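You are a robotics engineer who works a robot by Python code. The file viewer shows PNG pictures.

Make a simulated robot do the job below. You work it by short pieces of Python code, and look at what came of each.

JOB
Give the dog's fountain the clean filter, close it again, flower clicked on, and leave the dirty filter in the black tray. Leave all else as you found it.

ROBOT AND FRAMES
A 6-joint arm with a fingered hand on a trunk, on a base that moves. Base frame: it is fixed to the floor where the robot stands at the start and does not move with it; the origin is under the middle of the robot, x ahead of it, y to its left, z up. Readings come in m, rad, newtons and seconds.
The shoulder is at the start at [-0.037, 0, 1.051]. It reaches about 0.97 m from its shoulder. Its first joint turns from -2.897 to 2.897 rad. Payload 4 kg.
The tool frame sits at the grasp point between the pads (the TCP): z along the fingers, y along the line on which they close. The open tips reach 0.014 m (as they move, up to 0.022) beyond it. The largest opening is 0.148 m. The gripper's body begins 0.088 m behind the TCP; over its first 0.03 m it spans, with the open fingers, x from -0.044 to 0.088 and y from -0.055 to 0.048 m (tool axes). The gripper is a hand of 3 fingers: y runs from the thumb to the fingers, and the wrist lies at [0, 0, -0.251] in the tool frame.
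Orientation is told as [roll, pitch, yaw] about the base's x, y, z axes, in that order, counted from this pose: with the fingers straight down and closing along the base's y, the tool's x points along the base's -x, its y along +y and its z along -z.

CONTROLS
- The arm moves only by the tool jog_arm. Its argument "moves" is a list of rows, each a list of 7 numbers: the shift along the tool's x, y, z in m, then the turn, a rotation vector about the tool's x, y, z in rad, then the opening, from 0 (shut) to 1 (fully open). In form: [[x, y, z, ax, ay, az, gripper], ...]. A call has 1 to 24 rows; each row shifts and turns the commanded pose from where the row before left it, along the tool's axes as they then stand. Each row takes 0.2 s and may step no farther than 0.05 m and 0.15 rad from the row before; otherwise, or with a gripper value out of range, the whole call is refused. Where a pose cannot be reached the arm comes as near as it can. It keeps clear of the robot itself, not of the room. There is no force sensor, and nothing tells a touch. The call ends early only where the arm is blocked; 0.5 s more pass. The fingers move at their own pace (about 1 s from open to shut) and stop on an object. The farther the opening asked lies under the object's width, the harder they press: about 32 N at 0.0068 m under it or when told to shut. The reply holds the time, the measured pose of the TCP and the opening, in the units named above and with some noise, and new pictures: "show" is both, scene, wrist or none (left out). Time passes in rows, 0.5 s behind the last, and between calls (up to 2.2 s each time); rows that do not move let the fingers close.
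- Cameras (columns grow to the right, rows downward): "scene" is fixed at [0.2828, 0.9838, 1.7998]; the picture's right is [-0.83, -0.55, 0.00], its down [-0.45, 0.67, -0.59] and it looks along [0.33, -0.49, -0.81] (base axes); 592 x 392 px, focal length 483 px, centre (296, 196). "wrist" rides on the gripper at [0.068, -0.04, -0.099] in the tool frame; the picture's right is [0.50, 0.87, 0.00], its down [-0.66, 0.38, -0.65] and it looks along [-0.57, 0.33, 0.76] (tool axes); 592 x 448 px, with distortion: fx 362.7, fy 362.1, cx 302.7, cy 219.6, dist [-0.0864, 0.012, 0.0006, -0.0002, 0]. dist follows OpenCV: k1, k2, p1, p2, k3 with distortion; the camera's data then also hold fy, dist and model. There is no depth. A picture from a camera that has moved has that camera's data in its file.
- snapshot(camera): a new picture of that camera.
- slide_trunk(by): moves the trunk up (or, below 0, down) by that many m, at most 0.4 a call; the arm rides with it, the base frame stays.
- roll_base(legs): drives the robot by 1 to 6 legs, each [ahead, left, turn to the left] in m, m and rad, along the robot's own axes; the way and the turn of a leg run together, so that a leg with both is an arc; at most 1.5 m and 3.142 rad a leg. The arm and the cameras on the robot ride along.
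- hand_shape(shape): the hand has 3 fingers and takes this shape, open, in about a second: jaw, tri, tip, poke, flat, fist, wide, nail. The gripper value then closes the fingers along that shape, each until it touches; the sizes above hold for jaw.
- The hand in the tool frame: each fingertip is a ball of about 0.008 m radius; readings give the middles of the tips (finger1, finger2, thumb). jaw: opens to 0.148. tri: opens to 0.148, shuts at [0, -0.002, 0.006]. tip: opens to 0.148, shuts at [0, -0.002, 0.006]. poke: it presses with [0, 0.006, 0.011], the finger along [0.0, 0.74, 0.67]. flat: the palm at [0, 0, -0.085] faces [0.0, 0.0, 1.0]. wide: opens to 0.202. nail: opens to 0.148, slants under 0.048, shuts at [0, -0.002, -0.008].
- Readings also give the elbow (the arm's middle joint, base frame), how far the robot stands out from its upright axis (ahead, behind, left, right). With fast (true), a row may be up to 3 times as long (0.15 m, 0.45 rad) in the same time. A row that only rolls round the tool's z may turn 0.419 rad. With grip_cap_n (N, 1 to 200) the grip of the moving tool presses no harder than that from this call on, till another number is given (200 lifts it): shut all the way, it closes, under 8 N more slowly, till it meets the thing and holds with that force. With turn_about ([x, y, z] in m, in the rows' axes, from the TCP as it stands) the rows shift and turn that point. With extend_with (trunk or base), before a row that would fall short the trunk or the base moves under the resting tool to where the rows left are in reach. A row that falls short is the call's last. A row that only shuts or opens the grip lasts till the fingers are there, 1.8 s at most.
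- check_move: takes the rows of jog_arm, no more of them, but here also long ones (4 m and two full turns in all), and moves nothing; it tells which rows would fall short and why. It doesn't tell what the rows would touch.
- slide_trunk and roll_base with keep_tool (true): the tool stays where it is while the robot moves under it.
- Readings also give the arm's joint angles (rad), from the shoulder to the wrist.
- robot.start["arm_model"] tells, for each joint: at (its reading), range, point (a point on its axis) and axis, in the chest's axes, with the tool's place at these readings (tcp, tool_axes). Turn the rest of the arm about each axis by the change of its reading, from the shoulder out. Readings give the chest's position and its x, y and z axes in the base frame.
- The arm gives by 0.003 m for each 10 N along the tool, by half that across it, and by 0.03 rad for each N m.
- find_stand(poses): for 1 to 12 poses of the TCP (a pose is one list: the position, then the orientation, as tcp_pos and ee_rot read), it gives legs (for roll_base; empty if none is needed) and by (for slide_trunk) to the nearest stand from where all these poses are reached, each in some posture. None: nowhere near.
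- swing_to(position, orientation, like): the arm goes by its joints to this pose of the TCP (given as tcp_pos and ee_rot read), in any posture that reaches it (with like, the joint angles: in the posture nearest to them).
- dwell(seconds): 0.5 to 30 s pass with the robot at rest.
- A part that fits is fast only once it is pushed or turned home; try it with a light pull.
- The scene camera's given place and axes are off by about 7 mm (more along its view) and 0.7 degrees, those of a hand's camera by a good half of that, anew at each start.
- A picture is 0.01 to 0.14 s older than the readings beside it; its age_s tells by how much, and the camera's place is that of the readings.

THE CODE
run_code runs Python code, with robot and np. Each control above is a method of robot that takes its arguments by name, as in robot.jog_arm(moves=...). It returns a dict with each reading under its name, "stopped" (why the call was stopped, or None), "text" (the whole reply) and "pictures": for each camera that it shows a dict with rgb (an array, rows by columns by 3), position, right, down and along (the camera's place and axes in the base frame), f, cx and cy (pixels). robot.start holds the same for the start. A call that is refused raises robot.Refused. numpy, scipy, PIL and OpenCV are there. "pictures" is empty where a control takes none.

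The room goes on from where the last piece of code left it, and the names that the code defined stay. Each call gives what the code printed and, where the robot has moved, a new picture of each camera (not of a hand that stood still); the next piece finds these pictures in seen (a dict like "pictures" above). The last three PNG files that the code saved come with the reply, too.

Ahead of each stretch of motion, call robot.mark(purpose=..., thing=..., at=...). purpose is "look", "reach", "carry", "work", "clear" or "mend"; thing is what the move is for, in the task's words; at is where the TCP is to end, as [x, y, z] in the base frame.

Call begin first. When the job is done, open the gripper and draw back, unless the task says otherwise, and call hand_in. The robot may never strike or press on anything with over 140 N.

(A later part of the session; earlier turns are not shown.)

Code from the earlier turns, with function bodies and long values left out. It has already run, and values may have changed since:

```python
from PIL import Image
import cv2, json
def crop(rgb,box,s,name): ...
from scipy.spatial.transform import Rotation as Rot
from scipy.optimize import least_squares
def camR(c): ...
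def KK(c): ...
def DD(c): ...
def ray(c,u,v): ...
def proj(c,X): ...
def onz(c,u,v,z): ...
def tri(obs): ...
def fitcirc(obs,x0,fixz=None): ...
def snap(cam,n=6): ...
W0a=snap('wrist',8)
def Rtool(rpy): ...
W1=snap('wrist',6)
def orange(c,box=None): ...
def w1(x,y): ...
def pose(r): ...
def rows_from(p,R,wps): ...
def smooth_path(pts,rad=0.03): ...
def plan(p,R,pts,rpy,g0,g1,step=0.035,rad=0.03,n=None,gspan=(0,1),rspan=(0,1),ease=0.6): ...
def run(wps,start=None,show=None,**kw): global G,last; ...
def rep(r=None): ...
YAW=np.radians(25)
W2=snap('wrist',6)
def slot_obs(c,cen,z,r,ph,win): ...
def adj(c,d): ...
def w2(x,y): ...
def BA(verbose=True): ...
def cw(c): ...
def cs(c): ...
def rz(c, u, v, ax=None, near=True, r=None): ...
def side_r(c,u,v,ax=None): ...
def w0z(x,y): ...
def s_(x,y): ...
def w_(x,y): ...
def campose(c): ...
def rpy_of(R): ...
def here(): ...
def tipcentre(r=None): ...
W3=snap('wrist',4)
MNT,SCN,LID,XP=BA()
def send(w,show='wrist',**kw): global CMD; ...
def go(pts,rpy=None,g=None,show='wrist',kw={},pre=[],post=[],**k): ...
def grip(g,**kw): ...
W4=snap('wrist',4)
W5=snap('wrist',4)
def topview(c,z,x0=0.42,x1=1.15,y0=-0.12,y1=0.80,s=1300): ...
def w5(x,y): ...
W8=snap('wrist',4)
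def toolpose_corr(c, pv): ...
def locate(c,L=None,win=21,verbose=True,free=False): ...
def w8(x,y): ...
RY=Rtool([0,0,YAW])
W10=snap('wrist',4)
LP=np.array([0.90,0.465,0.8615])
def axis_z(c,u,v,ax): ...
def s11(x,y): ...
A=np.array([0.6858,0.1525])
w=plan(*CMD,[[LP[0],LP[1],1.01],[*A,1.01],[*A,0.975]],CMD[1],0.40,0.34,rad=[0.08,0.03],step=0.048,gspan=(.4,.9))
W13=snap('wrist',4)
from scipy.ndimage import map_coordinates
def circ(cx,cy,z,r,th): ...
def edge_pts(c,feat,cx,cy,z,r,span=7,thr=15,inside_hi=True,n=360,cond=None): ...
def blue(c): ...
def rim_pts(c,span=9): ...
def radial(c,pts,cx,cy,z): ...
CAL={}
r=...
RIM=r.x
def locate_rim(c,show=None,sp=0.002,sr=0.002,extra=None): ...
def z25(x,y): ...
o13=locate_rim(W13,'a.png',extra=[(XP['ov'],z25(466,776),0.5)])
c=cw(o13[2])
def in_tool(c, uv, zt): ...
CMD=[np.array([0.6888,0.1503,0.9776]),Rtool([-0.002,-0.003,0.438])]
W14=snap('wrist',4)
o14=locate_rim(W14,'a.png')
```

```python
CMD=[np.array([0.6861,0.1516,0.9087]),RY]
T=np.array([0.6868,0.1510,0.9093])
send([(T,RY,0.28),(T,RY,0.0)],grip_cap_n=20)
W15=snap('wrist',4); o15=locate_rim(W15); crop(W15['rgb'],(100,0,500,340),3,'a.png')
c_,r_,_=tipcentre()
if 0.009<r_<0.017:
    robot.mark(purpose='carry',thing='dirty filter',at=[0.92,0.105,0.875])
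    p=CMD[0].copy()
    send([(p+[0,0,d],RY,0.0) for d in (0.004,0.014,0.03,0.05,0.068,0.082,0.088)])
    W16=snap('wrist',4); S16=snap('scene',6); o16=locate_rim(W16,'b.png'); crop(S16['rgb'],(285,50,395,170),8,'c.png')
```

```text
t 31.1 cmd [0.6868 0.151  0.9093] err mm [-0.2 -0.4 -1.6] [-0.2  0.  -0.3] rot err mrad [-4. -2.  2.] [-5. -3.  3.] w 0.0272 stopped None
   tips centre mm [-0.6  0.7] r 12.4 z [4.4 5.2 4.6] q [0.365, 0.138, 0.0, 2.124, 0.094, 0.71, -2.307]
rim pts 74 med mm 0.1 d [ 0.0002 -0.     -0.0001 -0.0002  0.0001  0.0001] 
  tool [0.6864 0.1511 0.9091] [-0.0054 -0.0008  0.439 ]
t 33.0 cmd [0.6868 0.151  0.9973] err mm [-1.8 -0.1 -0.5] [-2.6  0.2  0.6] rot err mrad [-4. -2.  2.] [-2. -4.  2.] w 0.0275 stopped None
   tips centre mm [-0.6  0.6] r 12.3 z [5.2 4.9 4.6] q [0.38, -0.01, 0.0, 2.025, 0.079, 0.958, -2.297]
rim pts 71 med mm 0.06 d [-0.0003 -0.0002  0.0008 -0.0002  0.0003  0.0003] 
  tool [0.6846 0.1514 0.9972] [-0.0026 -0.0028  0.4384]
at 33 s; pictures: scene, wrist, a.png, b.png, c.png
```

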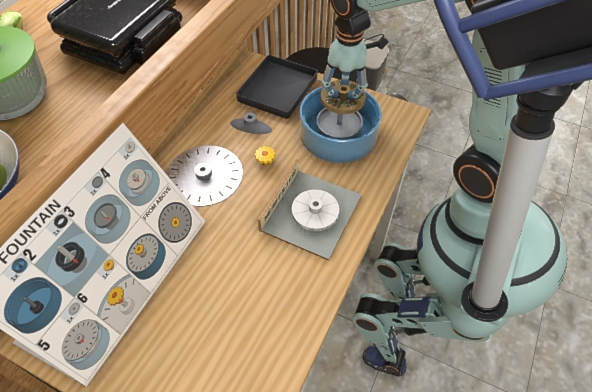

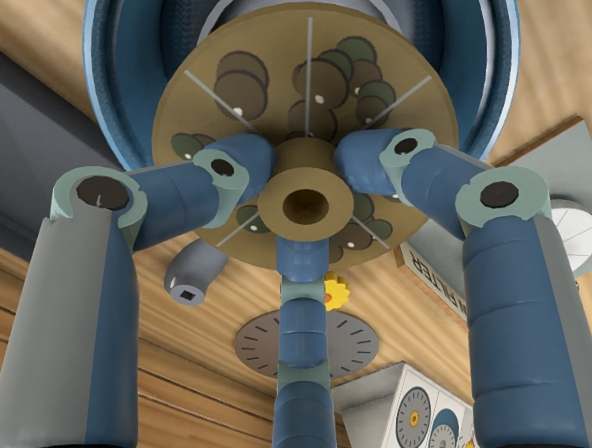

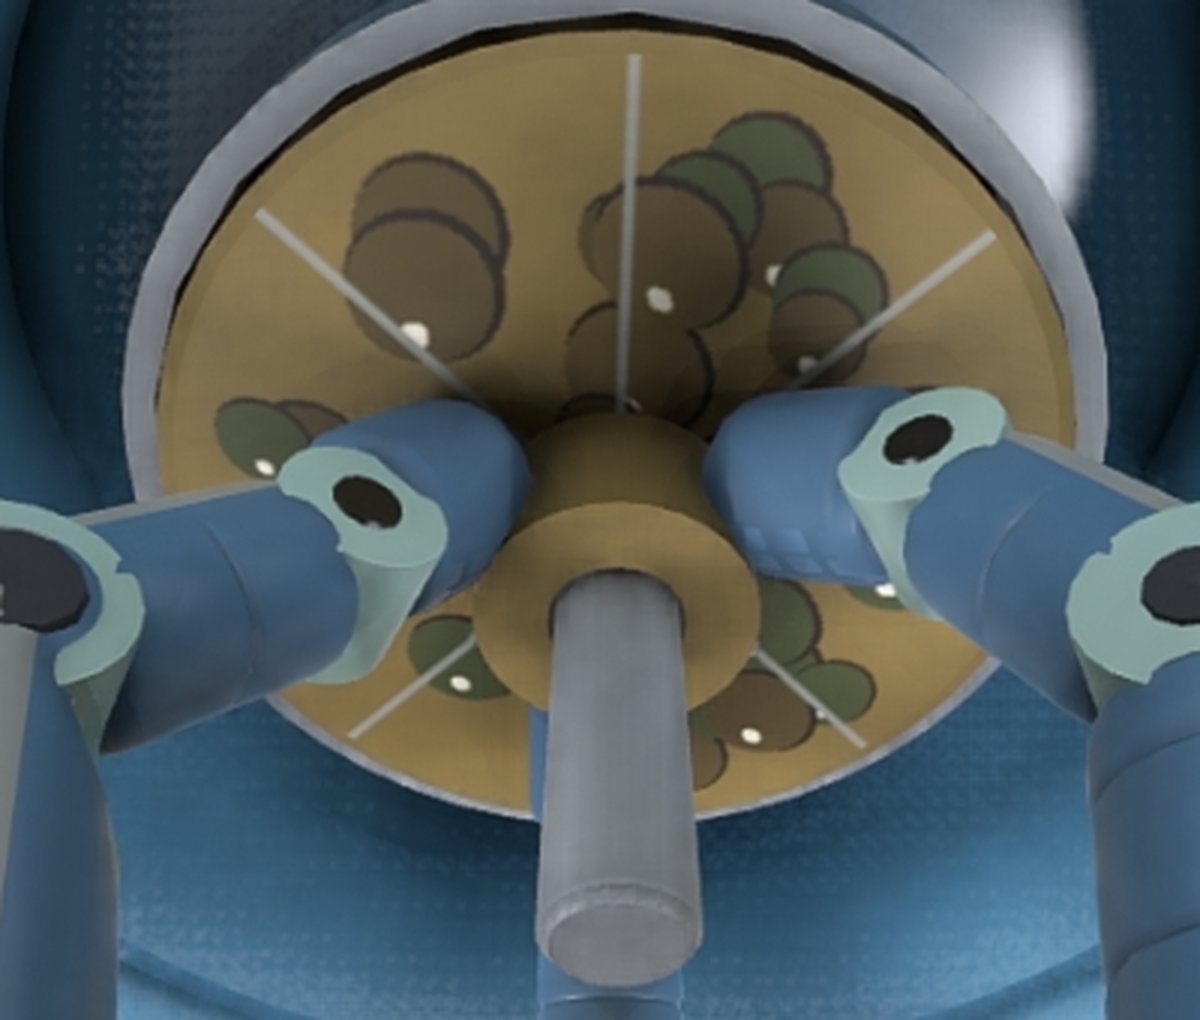

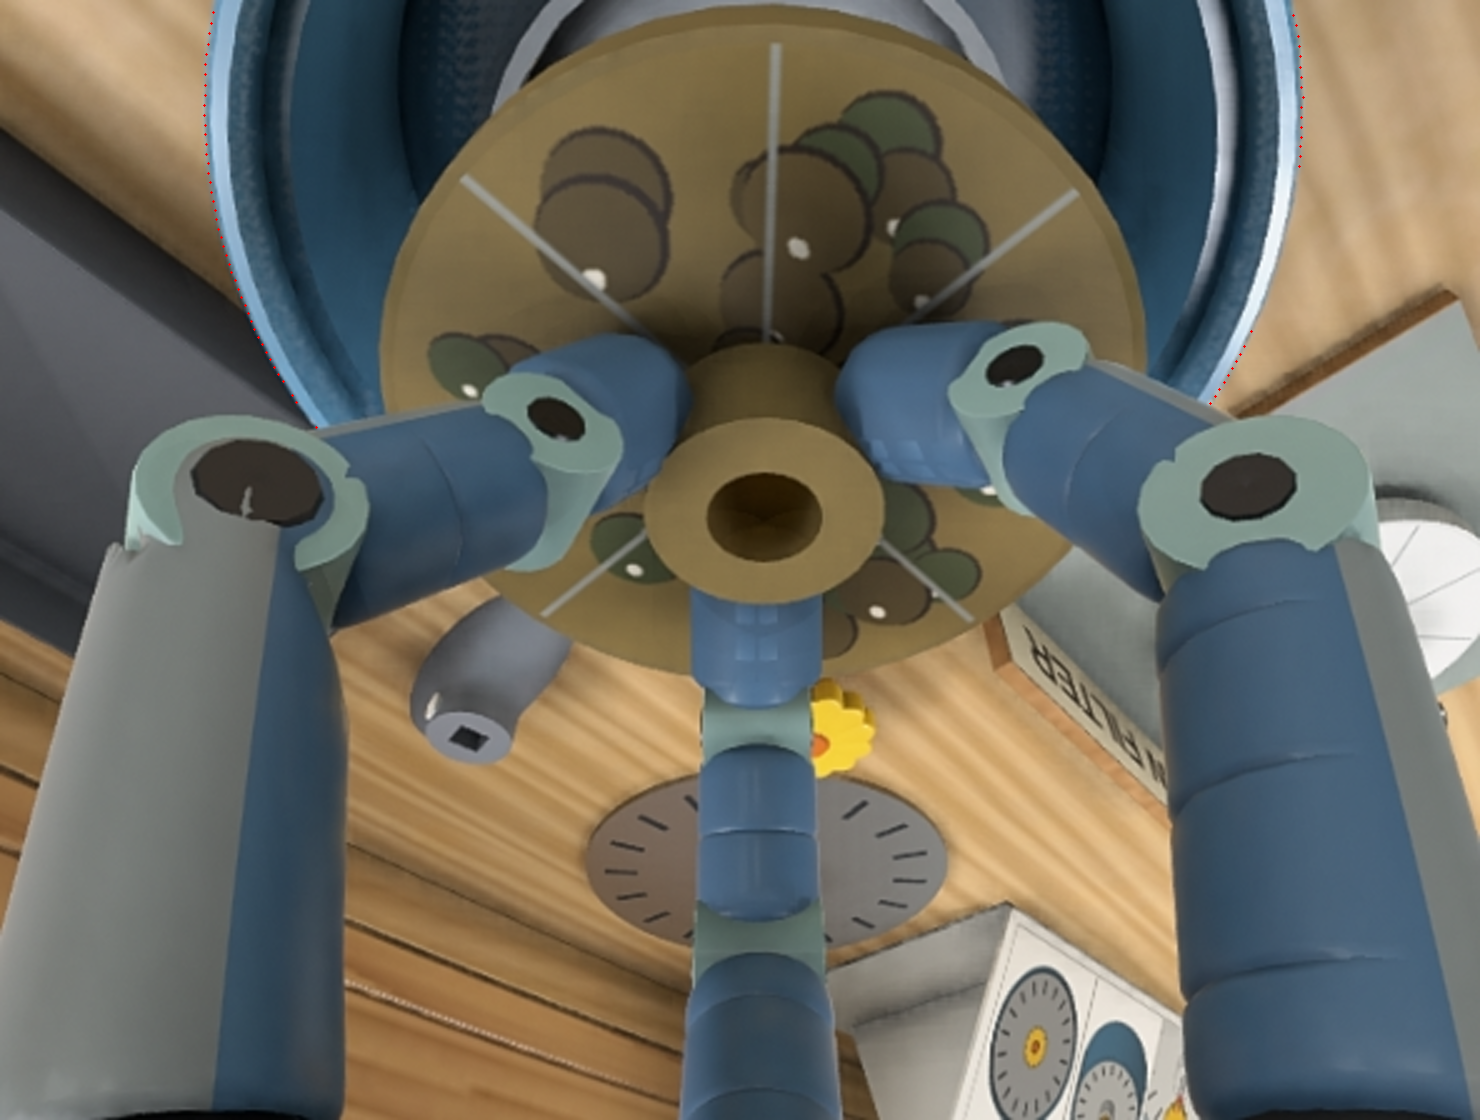

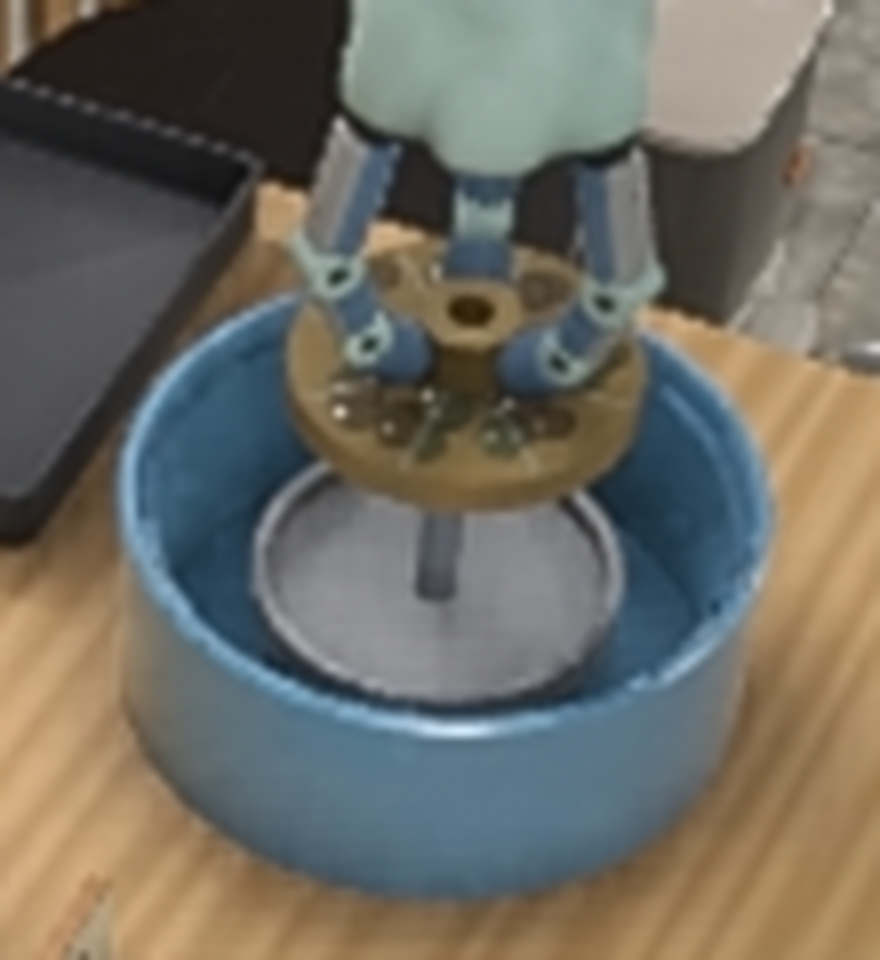

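```python
cS=cs(S16)
def s16(x,y): return (285+(x+.5)/8-.5,50+(y+.5)/8-.5)
ax=np.array([0.6845,0.1515])
print('hub top',axis_z(cS,*s16(470,311),ax),'top edge',rz(cS,*s16(465,479),ax,r=.0568),'bottom edge',rz(cS,*s16(462,511),ax,r=.0568),'cup floor at tube',rz(cS,*s16(436,600),LID[:2],r=.007),'cup rim',rz(cS,*s16(436,702),LID[:2],r=.062))
TC=np.array([onz(*s_(*p),0.870) for p in [(300,75),(540,153),(390,370),(131,265)]]); print(TC,TC.mean(0))
print('floor corner',tri([s_(300,108),(cw(W0a),190+135/4,270+490/4)]))
c=cw(W16); p16,R16=campose(W16)
axf=(p16+R16@in_tool(W16,z25(765,516),-0.003))[:2]
print('in tool',in_tool(W16,z25(765,516),-0.003),'r',side_r(c,*z25(379,380),axf),side_r(c,*z25(1146,345),axf),'edges',rz(c,*z25(770,24),axf,r=.057)-p16[2],rz(c,*z25(770,4),axf,r=.057)-p16[2])
# clean filter
for z in (0.858,0.860,0.862,0.864):
    print(fitcirc([s_(408,845),s_(647,850),s_(528,746),s_(528,944),s_(445,775),s_(610,915)]+[(cw(W2),*w2(*p)) for p in [(1247,790),(1275,715),(1330,665),(1270,835),(1340,860)]],[.6,.4,.85,.05],z))
```

```text
hub top [0.6839 0.1512 1.0008] top edge 0.9844184763062598 bottom edge 0.9711233826835424 cup floor at tube 0.8818537568691102 cup rim 0.8913339348863288
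[[ 1.0136  0.0082  0.87  ]
 [ 0.8533 -0.0111  0.87  ]
 [ 0.8257  0.189   0.87  ]
 [ 0.9954  0.2003  0.87  ]] [0.922  0.0966 0.87  ]
floor corner (array([1.0041, 0.0214, 0.8512]), [np.float64(0.005525982172485929), np.float64(0.0055259821724859)])
in tool [ 0.0001  0.001  -0.003 ] r 0.050070462756853 -0.051130162966158035 edges -0.01395181575501514 -0.02625359700910157
(array([0.5998, 0.4166, 0.858 , 0.0556]), np.float64(0.010426651807981933))
(array([0.5992, 0.4158, 0.86  , 0.0557]), np.float64(0.008449401525045114))
(array([0.5986, 0.415 , 0.862 , 0.0558]), np.float64(0.006456284374192392))
(array([0.598 , 0.4143, 0.864 , 0.0559]), np.float64(0.004446906897817307))
at 33 s; pictures: none, as the robot has not moved
```

```python
DF=dict(seat=W15,up=W16)
CMD=[np.array([0.6846,0.1513,0.9972]),RY]
TP=np.array([0.921,0.097,0.8725])
robot.mark(purpose='carry',thing='dirty filter',at=TP.tolist())
w=plan(*CMD,[[TP[0],TP[1],1.005],TP+[0,0,0.014]],CMD[1],0,0,rad=0.06,step=0.045)
w+=[(TP+[0,0,d],CMD[1],0.) for d in (0.007,0.002,0.0)]
send(w)
W17=snap('wrist',4); S17=snap('scene',6); crop(W17['rgb'],(0,0,592,448),2.5,'a.png'); crop(S17['rgb'],(220,30,340,140),8,'b.png')
```

```text
t 35.9 cmd [0.921  0.097  0.8725] err mm [ 0.8  0.5 -0.9] [-0.2 -0.3  0.7] rot err mrad [-3.  1.  2.] [-2.  1.  2.] w 0.0272 stopped None
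   tips centre mm [-0.4  0.8] r 12.5 z [4.9 5.3 4.6] q [0.36, 0.752, 0.0, 1.127, 0.068, 1.094, -2.262]
at 36 s; pictures: scene, wrist, a.png, b.png
```

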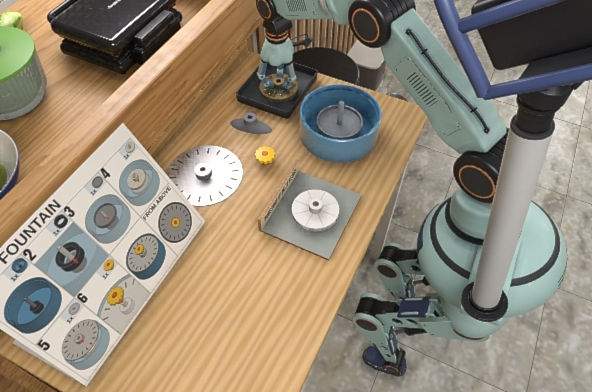

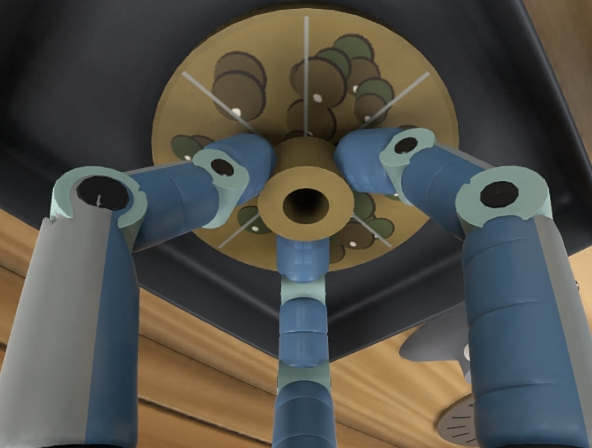

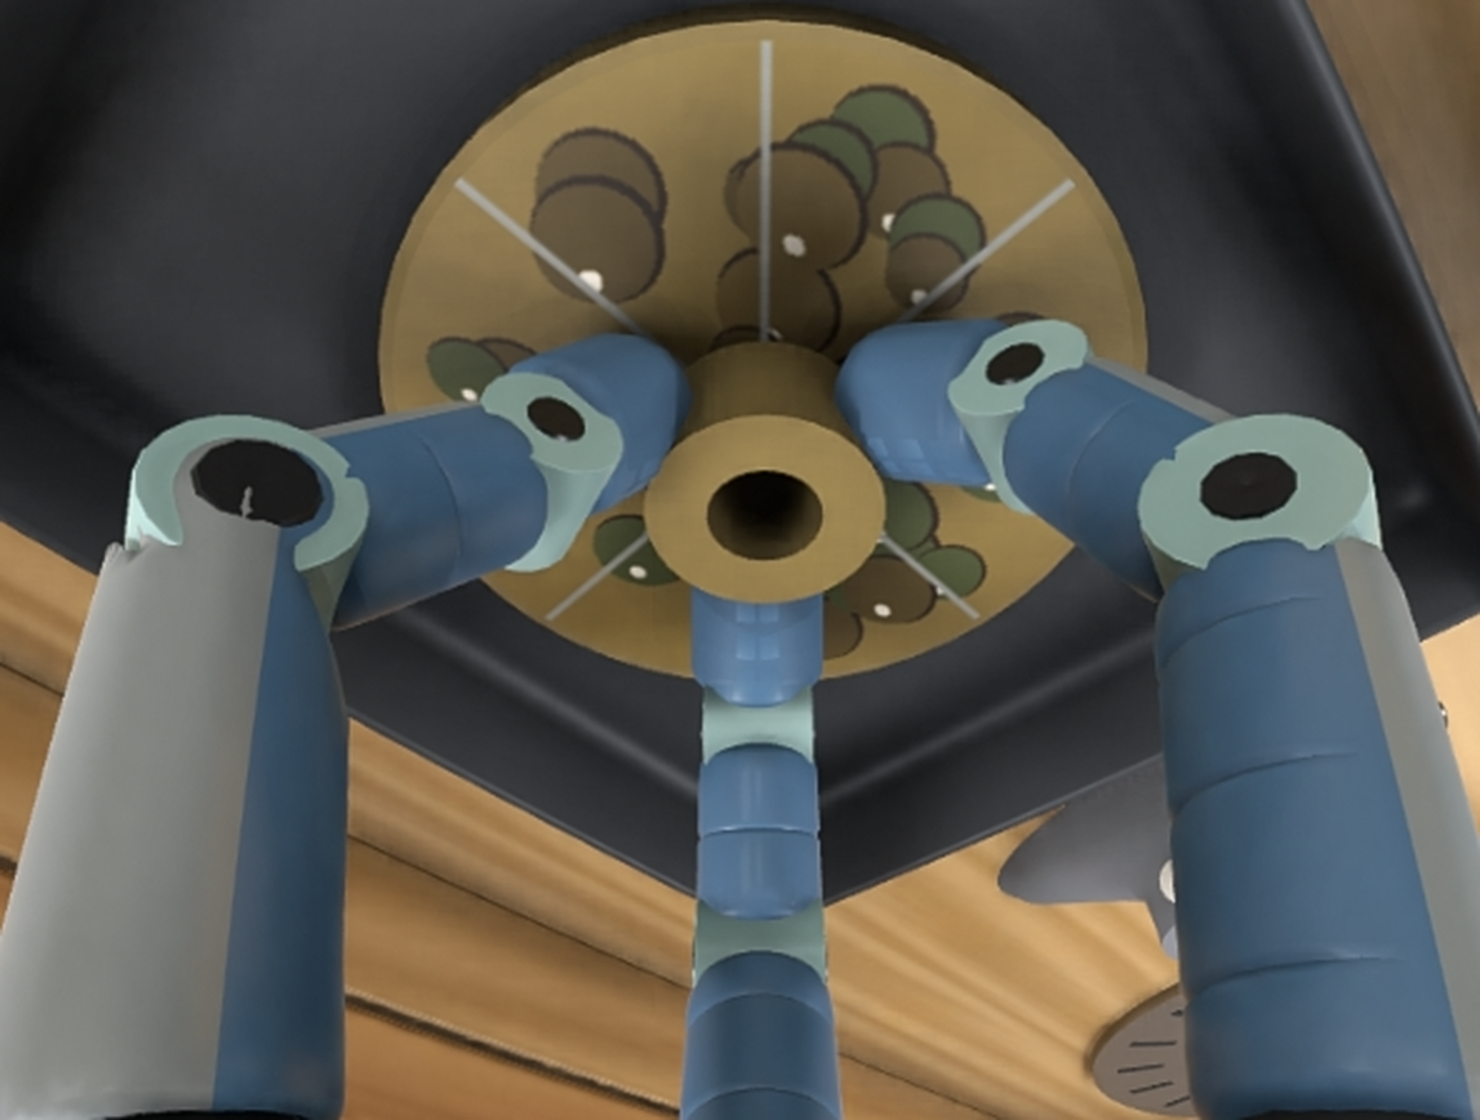

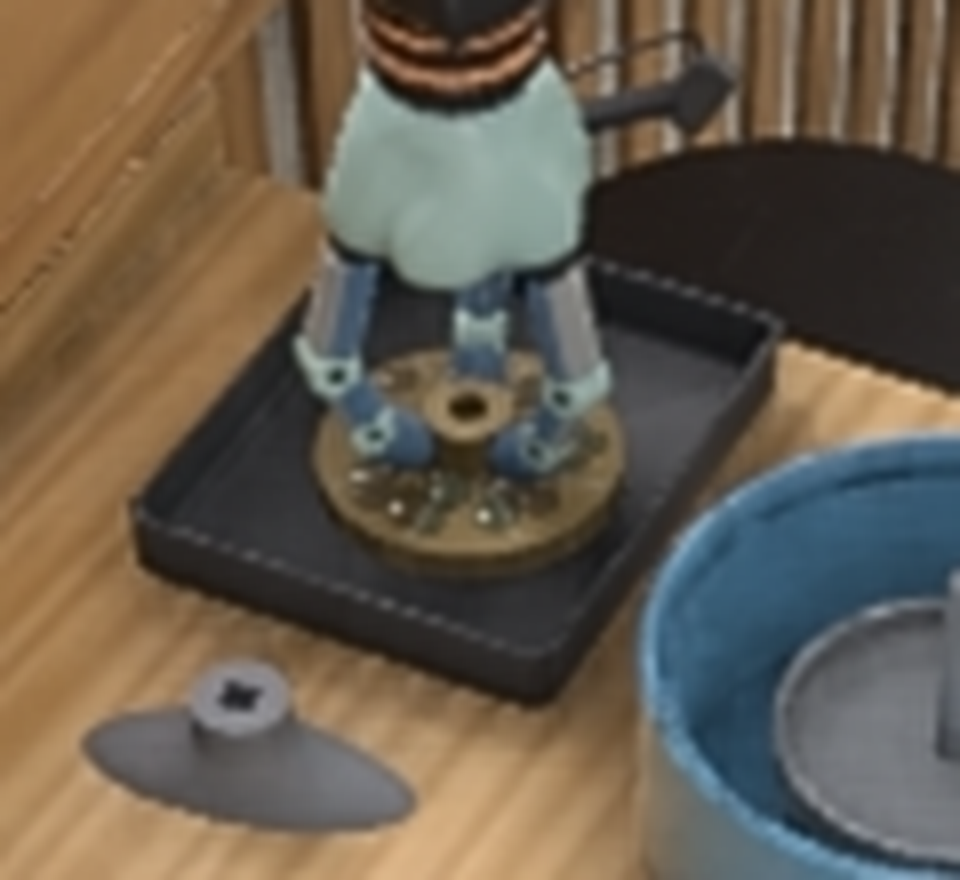

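```python
for z in (0.877,0.879,0.881): print(onz(*s_(528.5,819),z))
robot.mark(purpose='clear',thing='dirty filter',at=[0.921,0.097,0.90])
send([(CMD[0],CMD[1],0.24),(CMD[0],CMD[1],0.34)])
W18=snap('wrist',2); crop(W18['rgb'],(100,0,500,300),2,'b.png')
CF=onz(*s_(528.5,819),0.879)
robot.mark(purpose='reach',thing='clean filter',at=[float(CF[0]),float(CF[1]),0.877])
CMD[0]=CMD[0]+[0.0003,0,0]
w=plan(*CMD,[[TP[0],TP[1],0.985],[CF[0],CF[1],0.985],[CF[0],CF[1],0.915]],CMD[1],0.34,0.36,rad=[0.07,0.06],step=0.048)
send(w)
W19=snap('wrist',4); S19=snap('scene',4); crop(W19['rgb'],(0,0,592,448),2.5,'a.png')
```

```text
[0.6002 0.4069 0.877 ]
[0.5995 0.4081 0.879 ]
[0.5988 0.4094 0.881 ]
t 37.5 cmd [0.921  0.097  0.8725] err mm [ 0.6  0.5 -0.4] [-0.3 -0.3  1.2] rot err mrad [-3.  1.  2.] [-2.  0.  2.] w 0.05 stopped None
   tips centre mm [-0.3  0.2] r 25.5 z [6.1 6.3 5.6] q [0.36, 0.75, 0.0, 1.127, 0.068, 1.094, -2.262]
t 41.2 cmd [0.5995 0.4081 0.915 ] err mm [ 1.8  0.1 -0.6] [0.  1.9 0.3] rot err mrad [-4. -1. -0.] [-3. -2.  1.] w 0.0532 stopped None
   tips centre mm [ 0.2 -0.2] r 26.6 z [5.9 6.4 5.7] q [-0.41, 0.031, 0.0, 2.271, -0.117, 0.681, -1.381]
at 41 s; pictures: scene, wrist, b.png, a.png
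```

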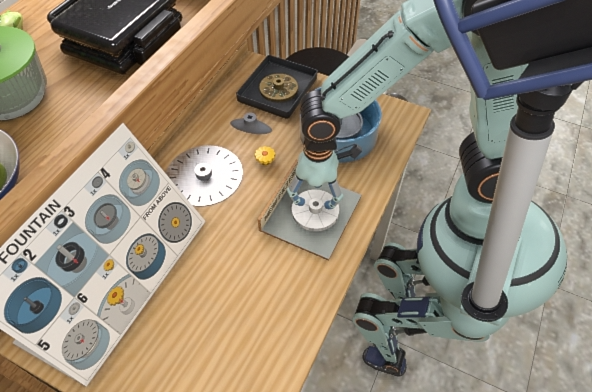

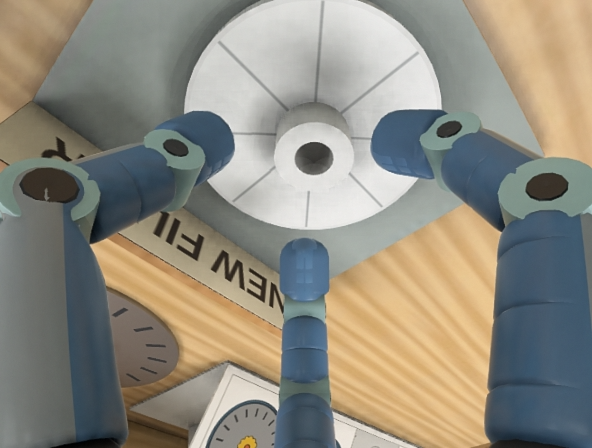

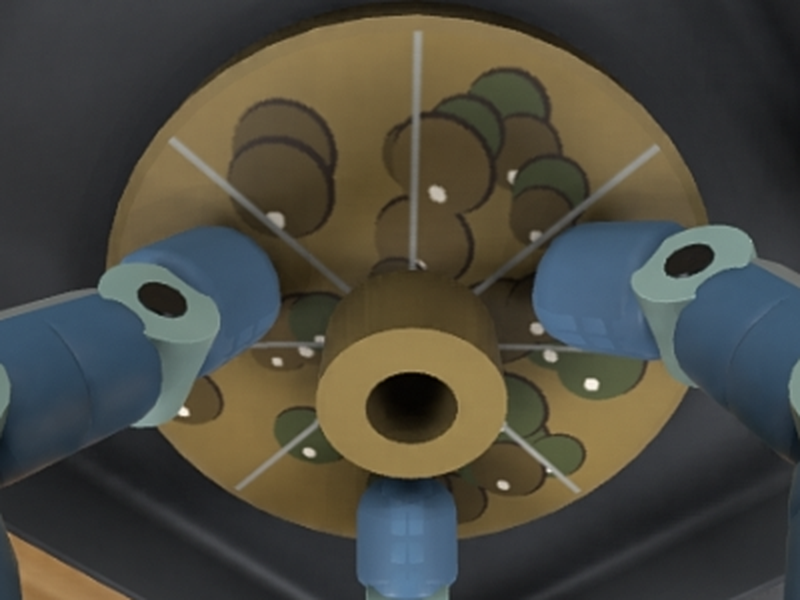

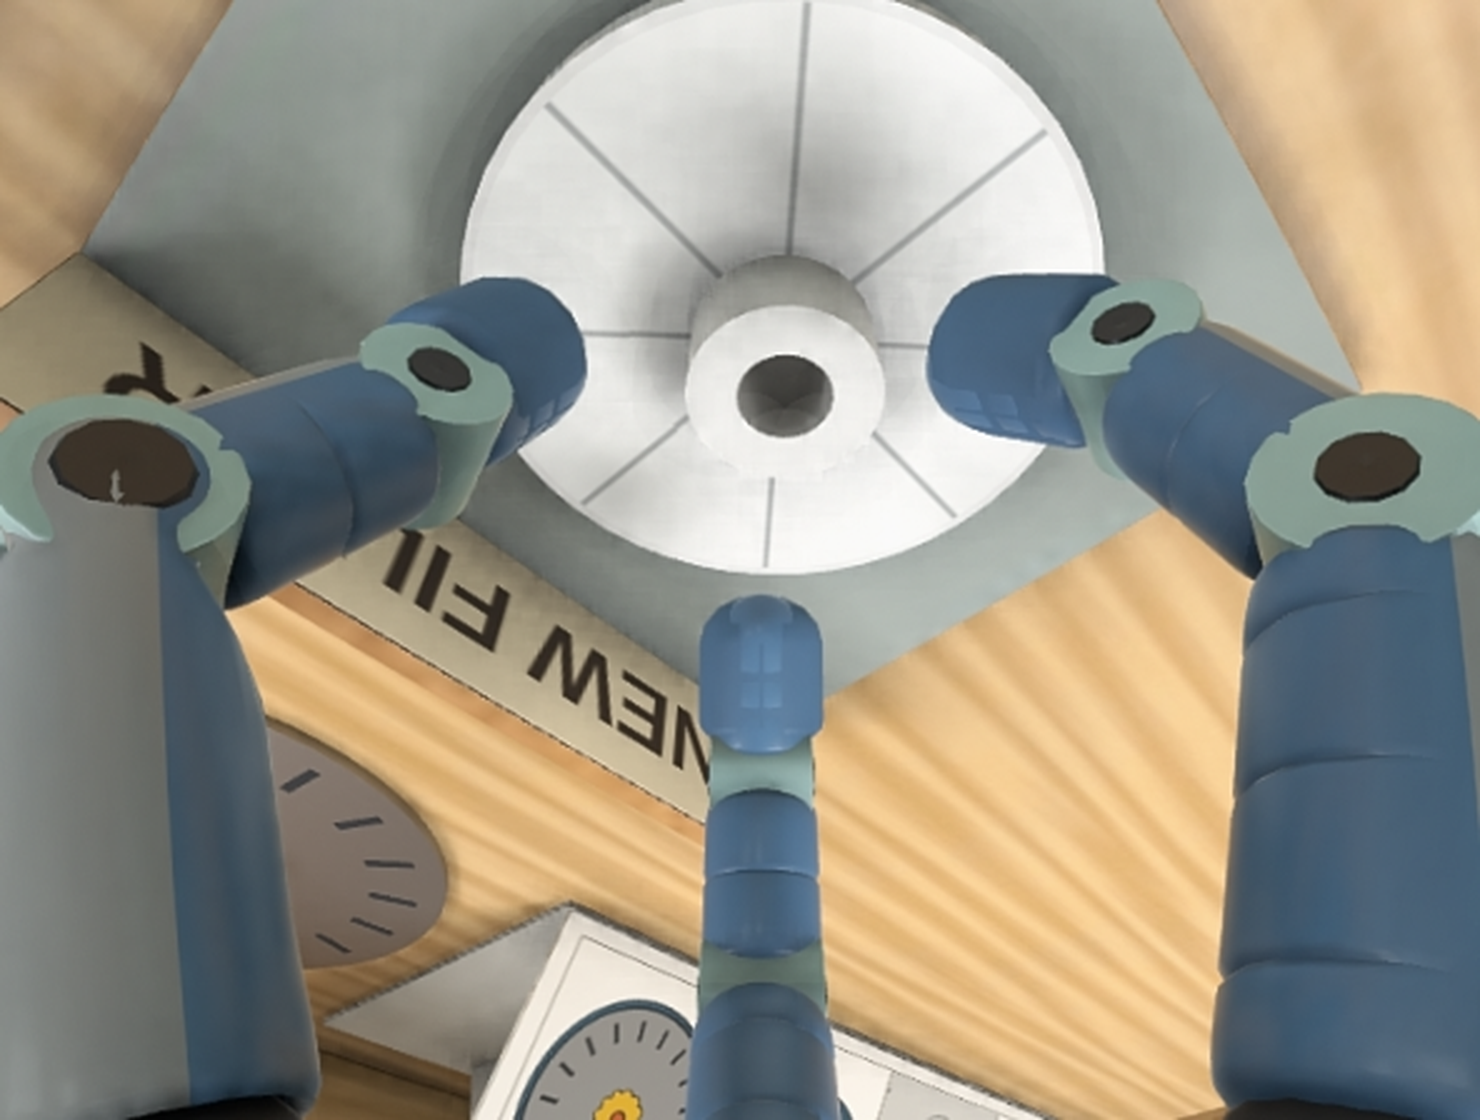

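```python
obsD=[(cw(o13[2]),[(783,-99),(574,46),(987,61),(515,244),(1028,258),(605,402),(928,408),(765,459)][1:]),(cw(o14[2]),[(771,42),(461,172),(1069,192),(537,610),(963,619)])]
ob=[(c,*z25(*p)) for c,ps in obsD for p in ps]
f,e=fitcirc(ob,[.686,.152,.892,.052]); print('spoke ends',f,e); RS=f[3]
hubD=[(cw(o14[2]),*z25(*p)) for p in [(640,507),(877,507),(758,413),(680,437),(840,440),(660,560),(855,562)]]+[(cw(o13[2]),*z25(*p)) for p in [(693,282),(857,282),(776,207),(720,226),(832,226)]]
f2,e=fitcirc(hubD,[.686,.152,.912,.0155]); print('hub',f2,e); HH=f2[2]-f[2]; RH=f2[3]
def filter_pose(c,ends,hole,guess,free_tilt=False,sd_tilt=0.05):
    # returns hub-top centre, axis
    ends=np.array([z25(*p) for p in ends]); hole=np.array(z25(*hole)); cc=cw(c)
    a0=[np.arctan2(*(onz(cc,*e,guess[2]-HH)[:2]-guess[:2])[::-1]) for e in ends]
    k=np.round((np.array(a0)-a0[0])/(np.pi/4))
    def res(x):
        Rr=Rot.from_rotvec([x[4],x[5],0]).as_matrix(); a=x[3]+k*np.pi/4
        X=x[:3]+np.stack([RS*np.cos(a),RS*np.sin(a),-HH+0*a],1)@Rr.T
        return np.r_[(proj(cc,X)-ends).ravel()/0.6,(proj(cc,x[:3])[0]-hole)/0.4,x[4:]/(sd_tilt if free_tilt else 0.002)]
    r=least_squares(res,np.r_[guess,a0[0],0,0],x_scale=.001); print('filter',r.x,'res',r.fun.round(1)); return r.x
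x=filter_pose(W19,[(807,2),(547,104),(1046,131),(584,503),(956,518),(766,567)],(785.5,396),CF)
p19,R19=campose(W19); print(p19,rpy_of(R19))
print(tri([s_(528.5,819),(cw(W19),*z25(785.5,396))]))
x16=filter_pose(W16,[(775,44),(463,177),(1076,192),(543,614),(972,620)],(765,516),np.array([.6846,.1514,1.0]),True); print(R16.T@(x16[:3]-p16))
```

```text
spoke ends [0.6861 0.1521 0.8923 0.0545] 0.00029381991163613536
hub [0.686  0.1521 0.9115 0.0161] 0.00030147188093777866
filter [ 0.5963  0.4133  0.8871 -2.2279  0.0013 -0.0005] res [ 0.3 -0.5 -0.4  0.8  0.4  0.5 -0.9 -0.7  0.  -1.3  0.4 -0.5  0.1  0.8
  0.7 -0.3]
[0.5995 0.41   0.9153] [-0.0037 -0.0002  0.4374]
(array([0.5965, 0.4132, 0.8871]), [np.float64(0.00021884771766982956), np.float64(0.00021884771766935077)])
filter [ 0.6835  0.1519  1.0013 -2.2006  0.0044 -0.005 ] res [ 0.5 -0.6  0.6  0.5 -0.4 -0.5 -0.1 -0.2 -0.  -0.1 -0.4  0.6  0.1 -0.1]
[ 0.0003  0.0008 -0.0034]
at 41 s; pictures: none, as the robot has not moved
```

```python
CMD=[p19.copy(),Rtool([-0.003,-0.001,YAW+0.001])]
go([[0.5968,0.4127,0.8845]],[0,0,YAW],0.30,n=3)
W20=snap('wrist',4); crop(W20['rgb'],(0,0,592,448),2.5,'a.png')
```

```text
t 42.2 cmd [0.5968 0.4127 0.8845] err mm [ 0.9 -2.7 -0.8] [ 1.2 -1.5 -0.6] rot err mrad [-2. -1. -0.] [-3.  0.  2.] w 0.0432 stopped None
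   tips centre mm [ 0.3 -0.4] r 20.5 z [4.7 4.5 6. ] q [-0.412, 0.093, 0.0, 2.304, -0.133, 0.586, -1.36]
at 42 s; pictures: scene, wrist, a.png
```

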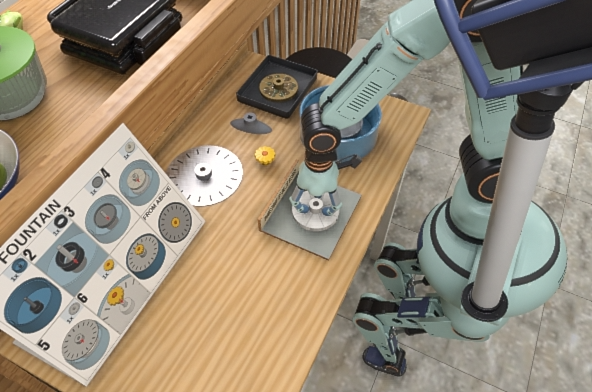

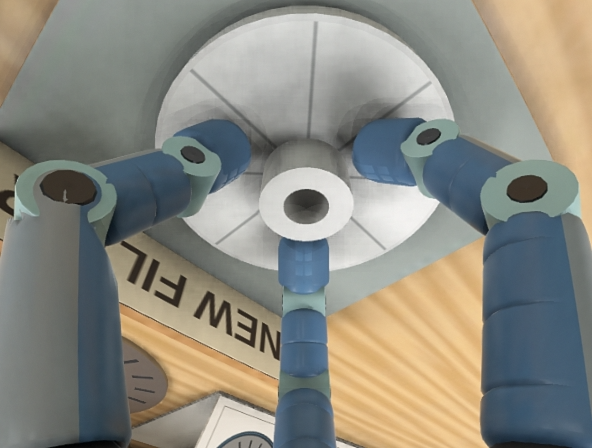

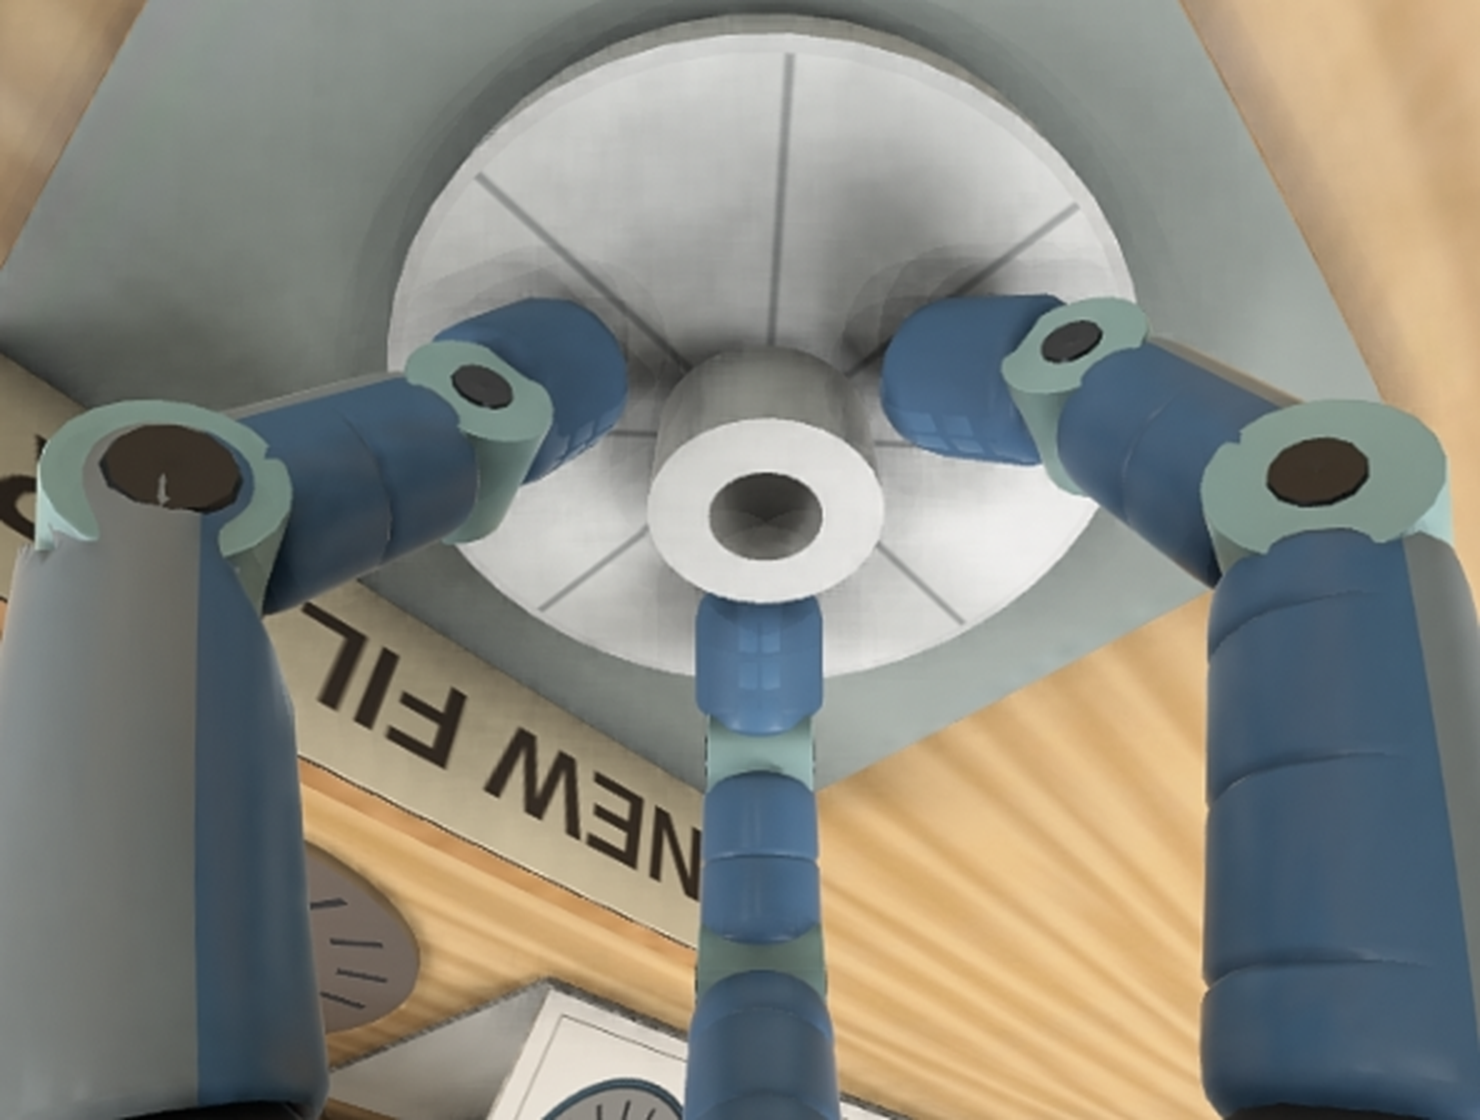

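```python
x=filter_pose(W20,[(790,55),(477,175),(1077,205),(541,609),(964,623)],(766,516),np.array([.5963,.4133,.887]),True); p,R=campose(W20); print(R.T@(x[:3]-p))
CMD=[np.array([0.5976,0.4113,0.8838]),RY]
grip(0.0,grip_cap_n=20)
W21=snap('wrist',2); crop(W21['rgb'],(100,0,500,300),2.5,'b.png')
c_,r_,_=tipcentre()
if 0.009<r_<0.017:
    robot.mark(purpose='carry',thing='clean filter',at=[0.686,0.152,0.909])
    p=CMD[0]
    w=[(p+[0,0,0.006],RY,0.)]+plan(p+[0,0,0.006],RY,[[p[0],p[1],1.012],[0.6868,0.1512,1.005],[0.6868,0.1512,0.992]],RY,0,0,rad=[0.07,0.02],step=0.042)
    send(w)
    W22=snap('wrist',6); S22=snap('scene',6); o22=locate_rim(W22,'a.png'); crop(S22['rgb'],(285,50,395,170),8,'c.png')
```

```text
filter [ 0.5979  0.4131  0.8856 -2.2272  0.0055 -0.0024] res [-0.3 -1.2  0.8  0.7 -0.2  0.3 -0.3 -0.2 -0.1 -0.1  0.   0.4  0.1 -0. ]
[-0.0008  0.0017 -0.0017]
t 43.7 cmd [0.5976 0.4113 0.8838] err mm [ 0.2 -1.3 -0.1] [ 0.4 -0.1  0.1] rot err mrad [-2. -1. -0.] [-3. -0.  2.] w 0.0273 stopped None
   tips centre mm [-0.8  2.9] r 12.5 z [4.6 5.8 5. ] q [-0.412, 0.093, 0.0, 2.304, -0.133, 0.585, -1.36]
t 46.8 cmd [0.6868 0.1512 0.992 ] err mm [-1.4 -1.2  0.8] [-1.1 -2.6  1. ] rot err mrad [6. 4. 4.] [2. 4. 3.] w 0.0271 stopped None
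   tips centre mm [0.9 2.4] r 11.4 z [5.5 3.8 4.9] q [0.386, 0.003, 0.0, 2.021, 0.086, 0.956, -2.307]
rim pts 73 med mm 0.07 d [ 0.0007  0.0012  0.0015 -0.0001  0.0002  0.0001] 
  tool [0.6862 0.1506 0.9927] [0.0037 0.0033 0.4395]
at 47 s; pictures: scene, wrist, b.png, a.png, c.png
```

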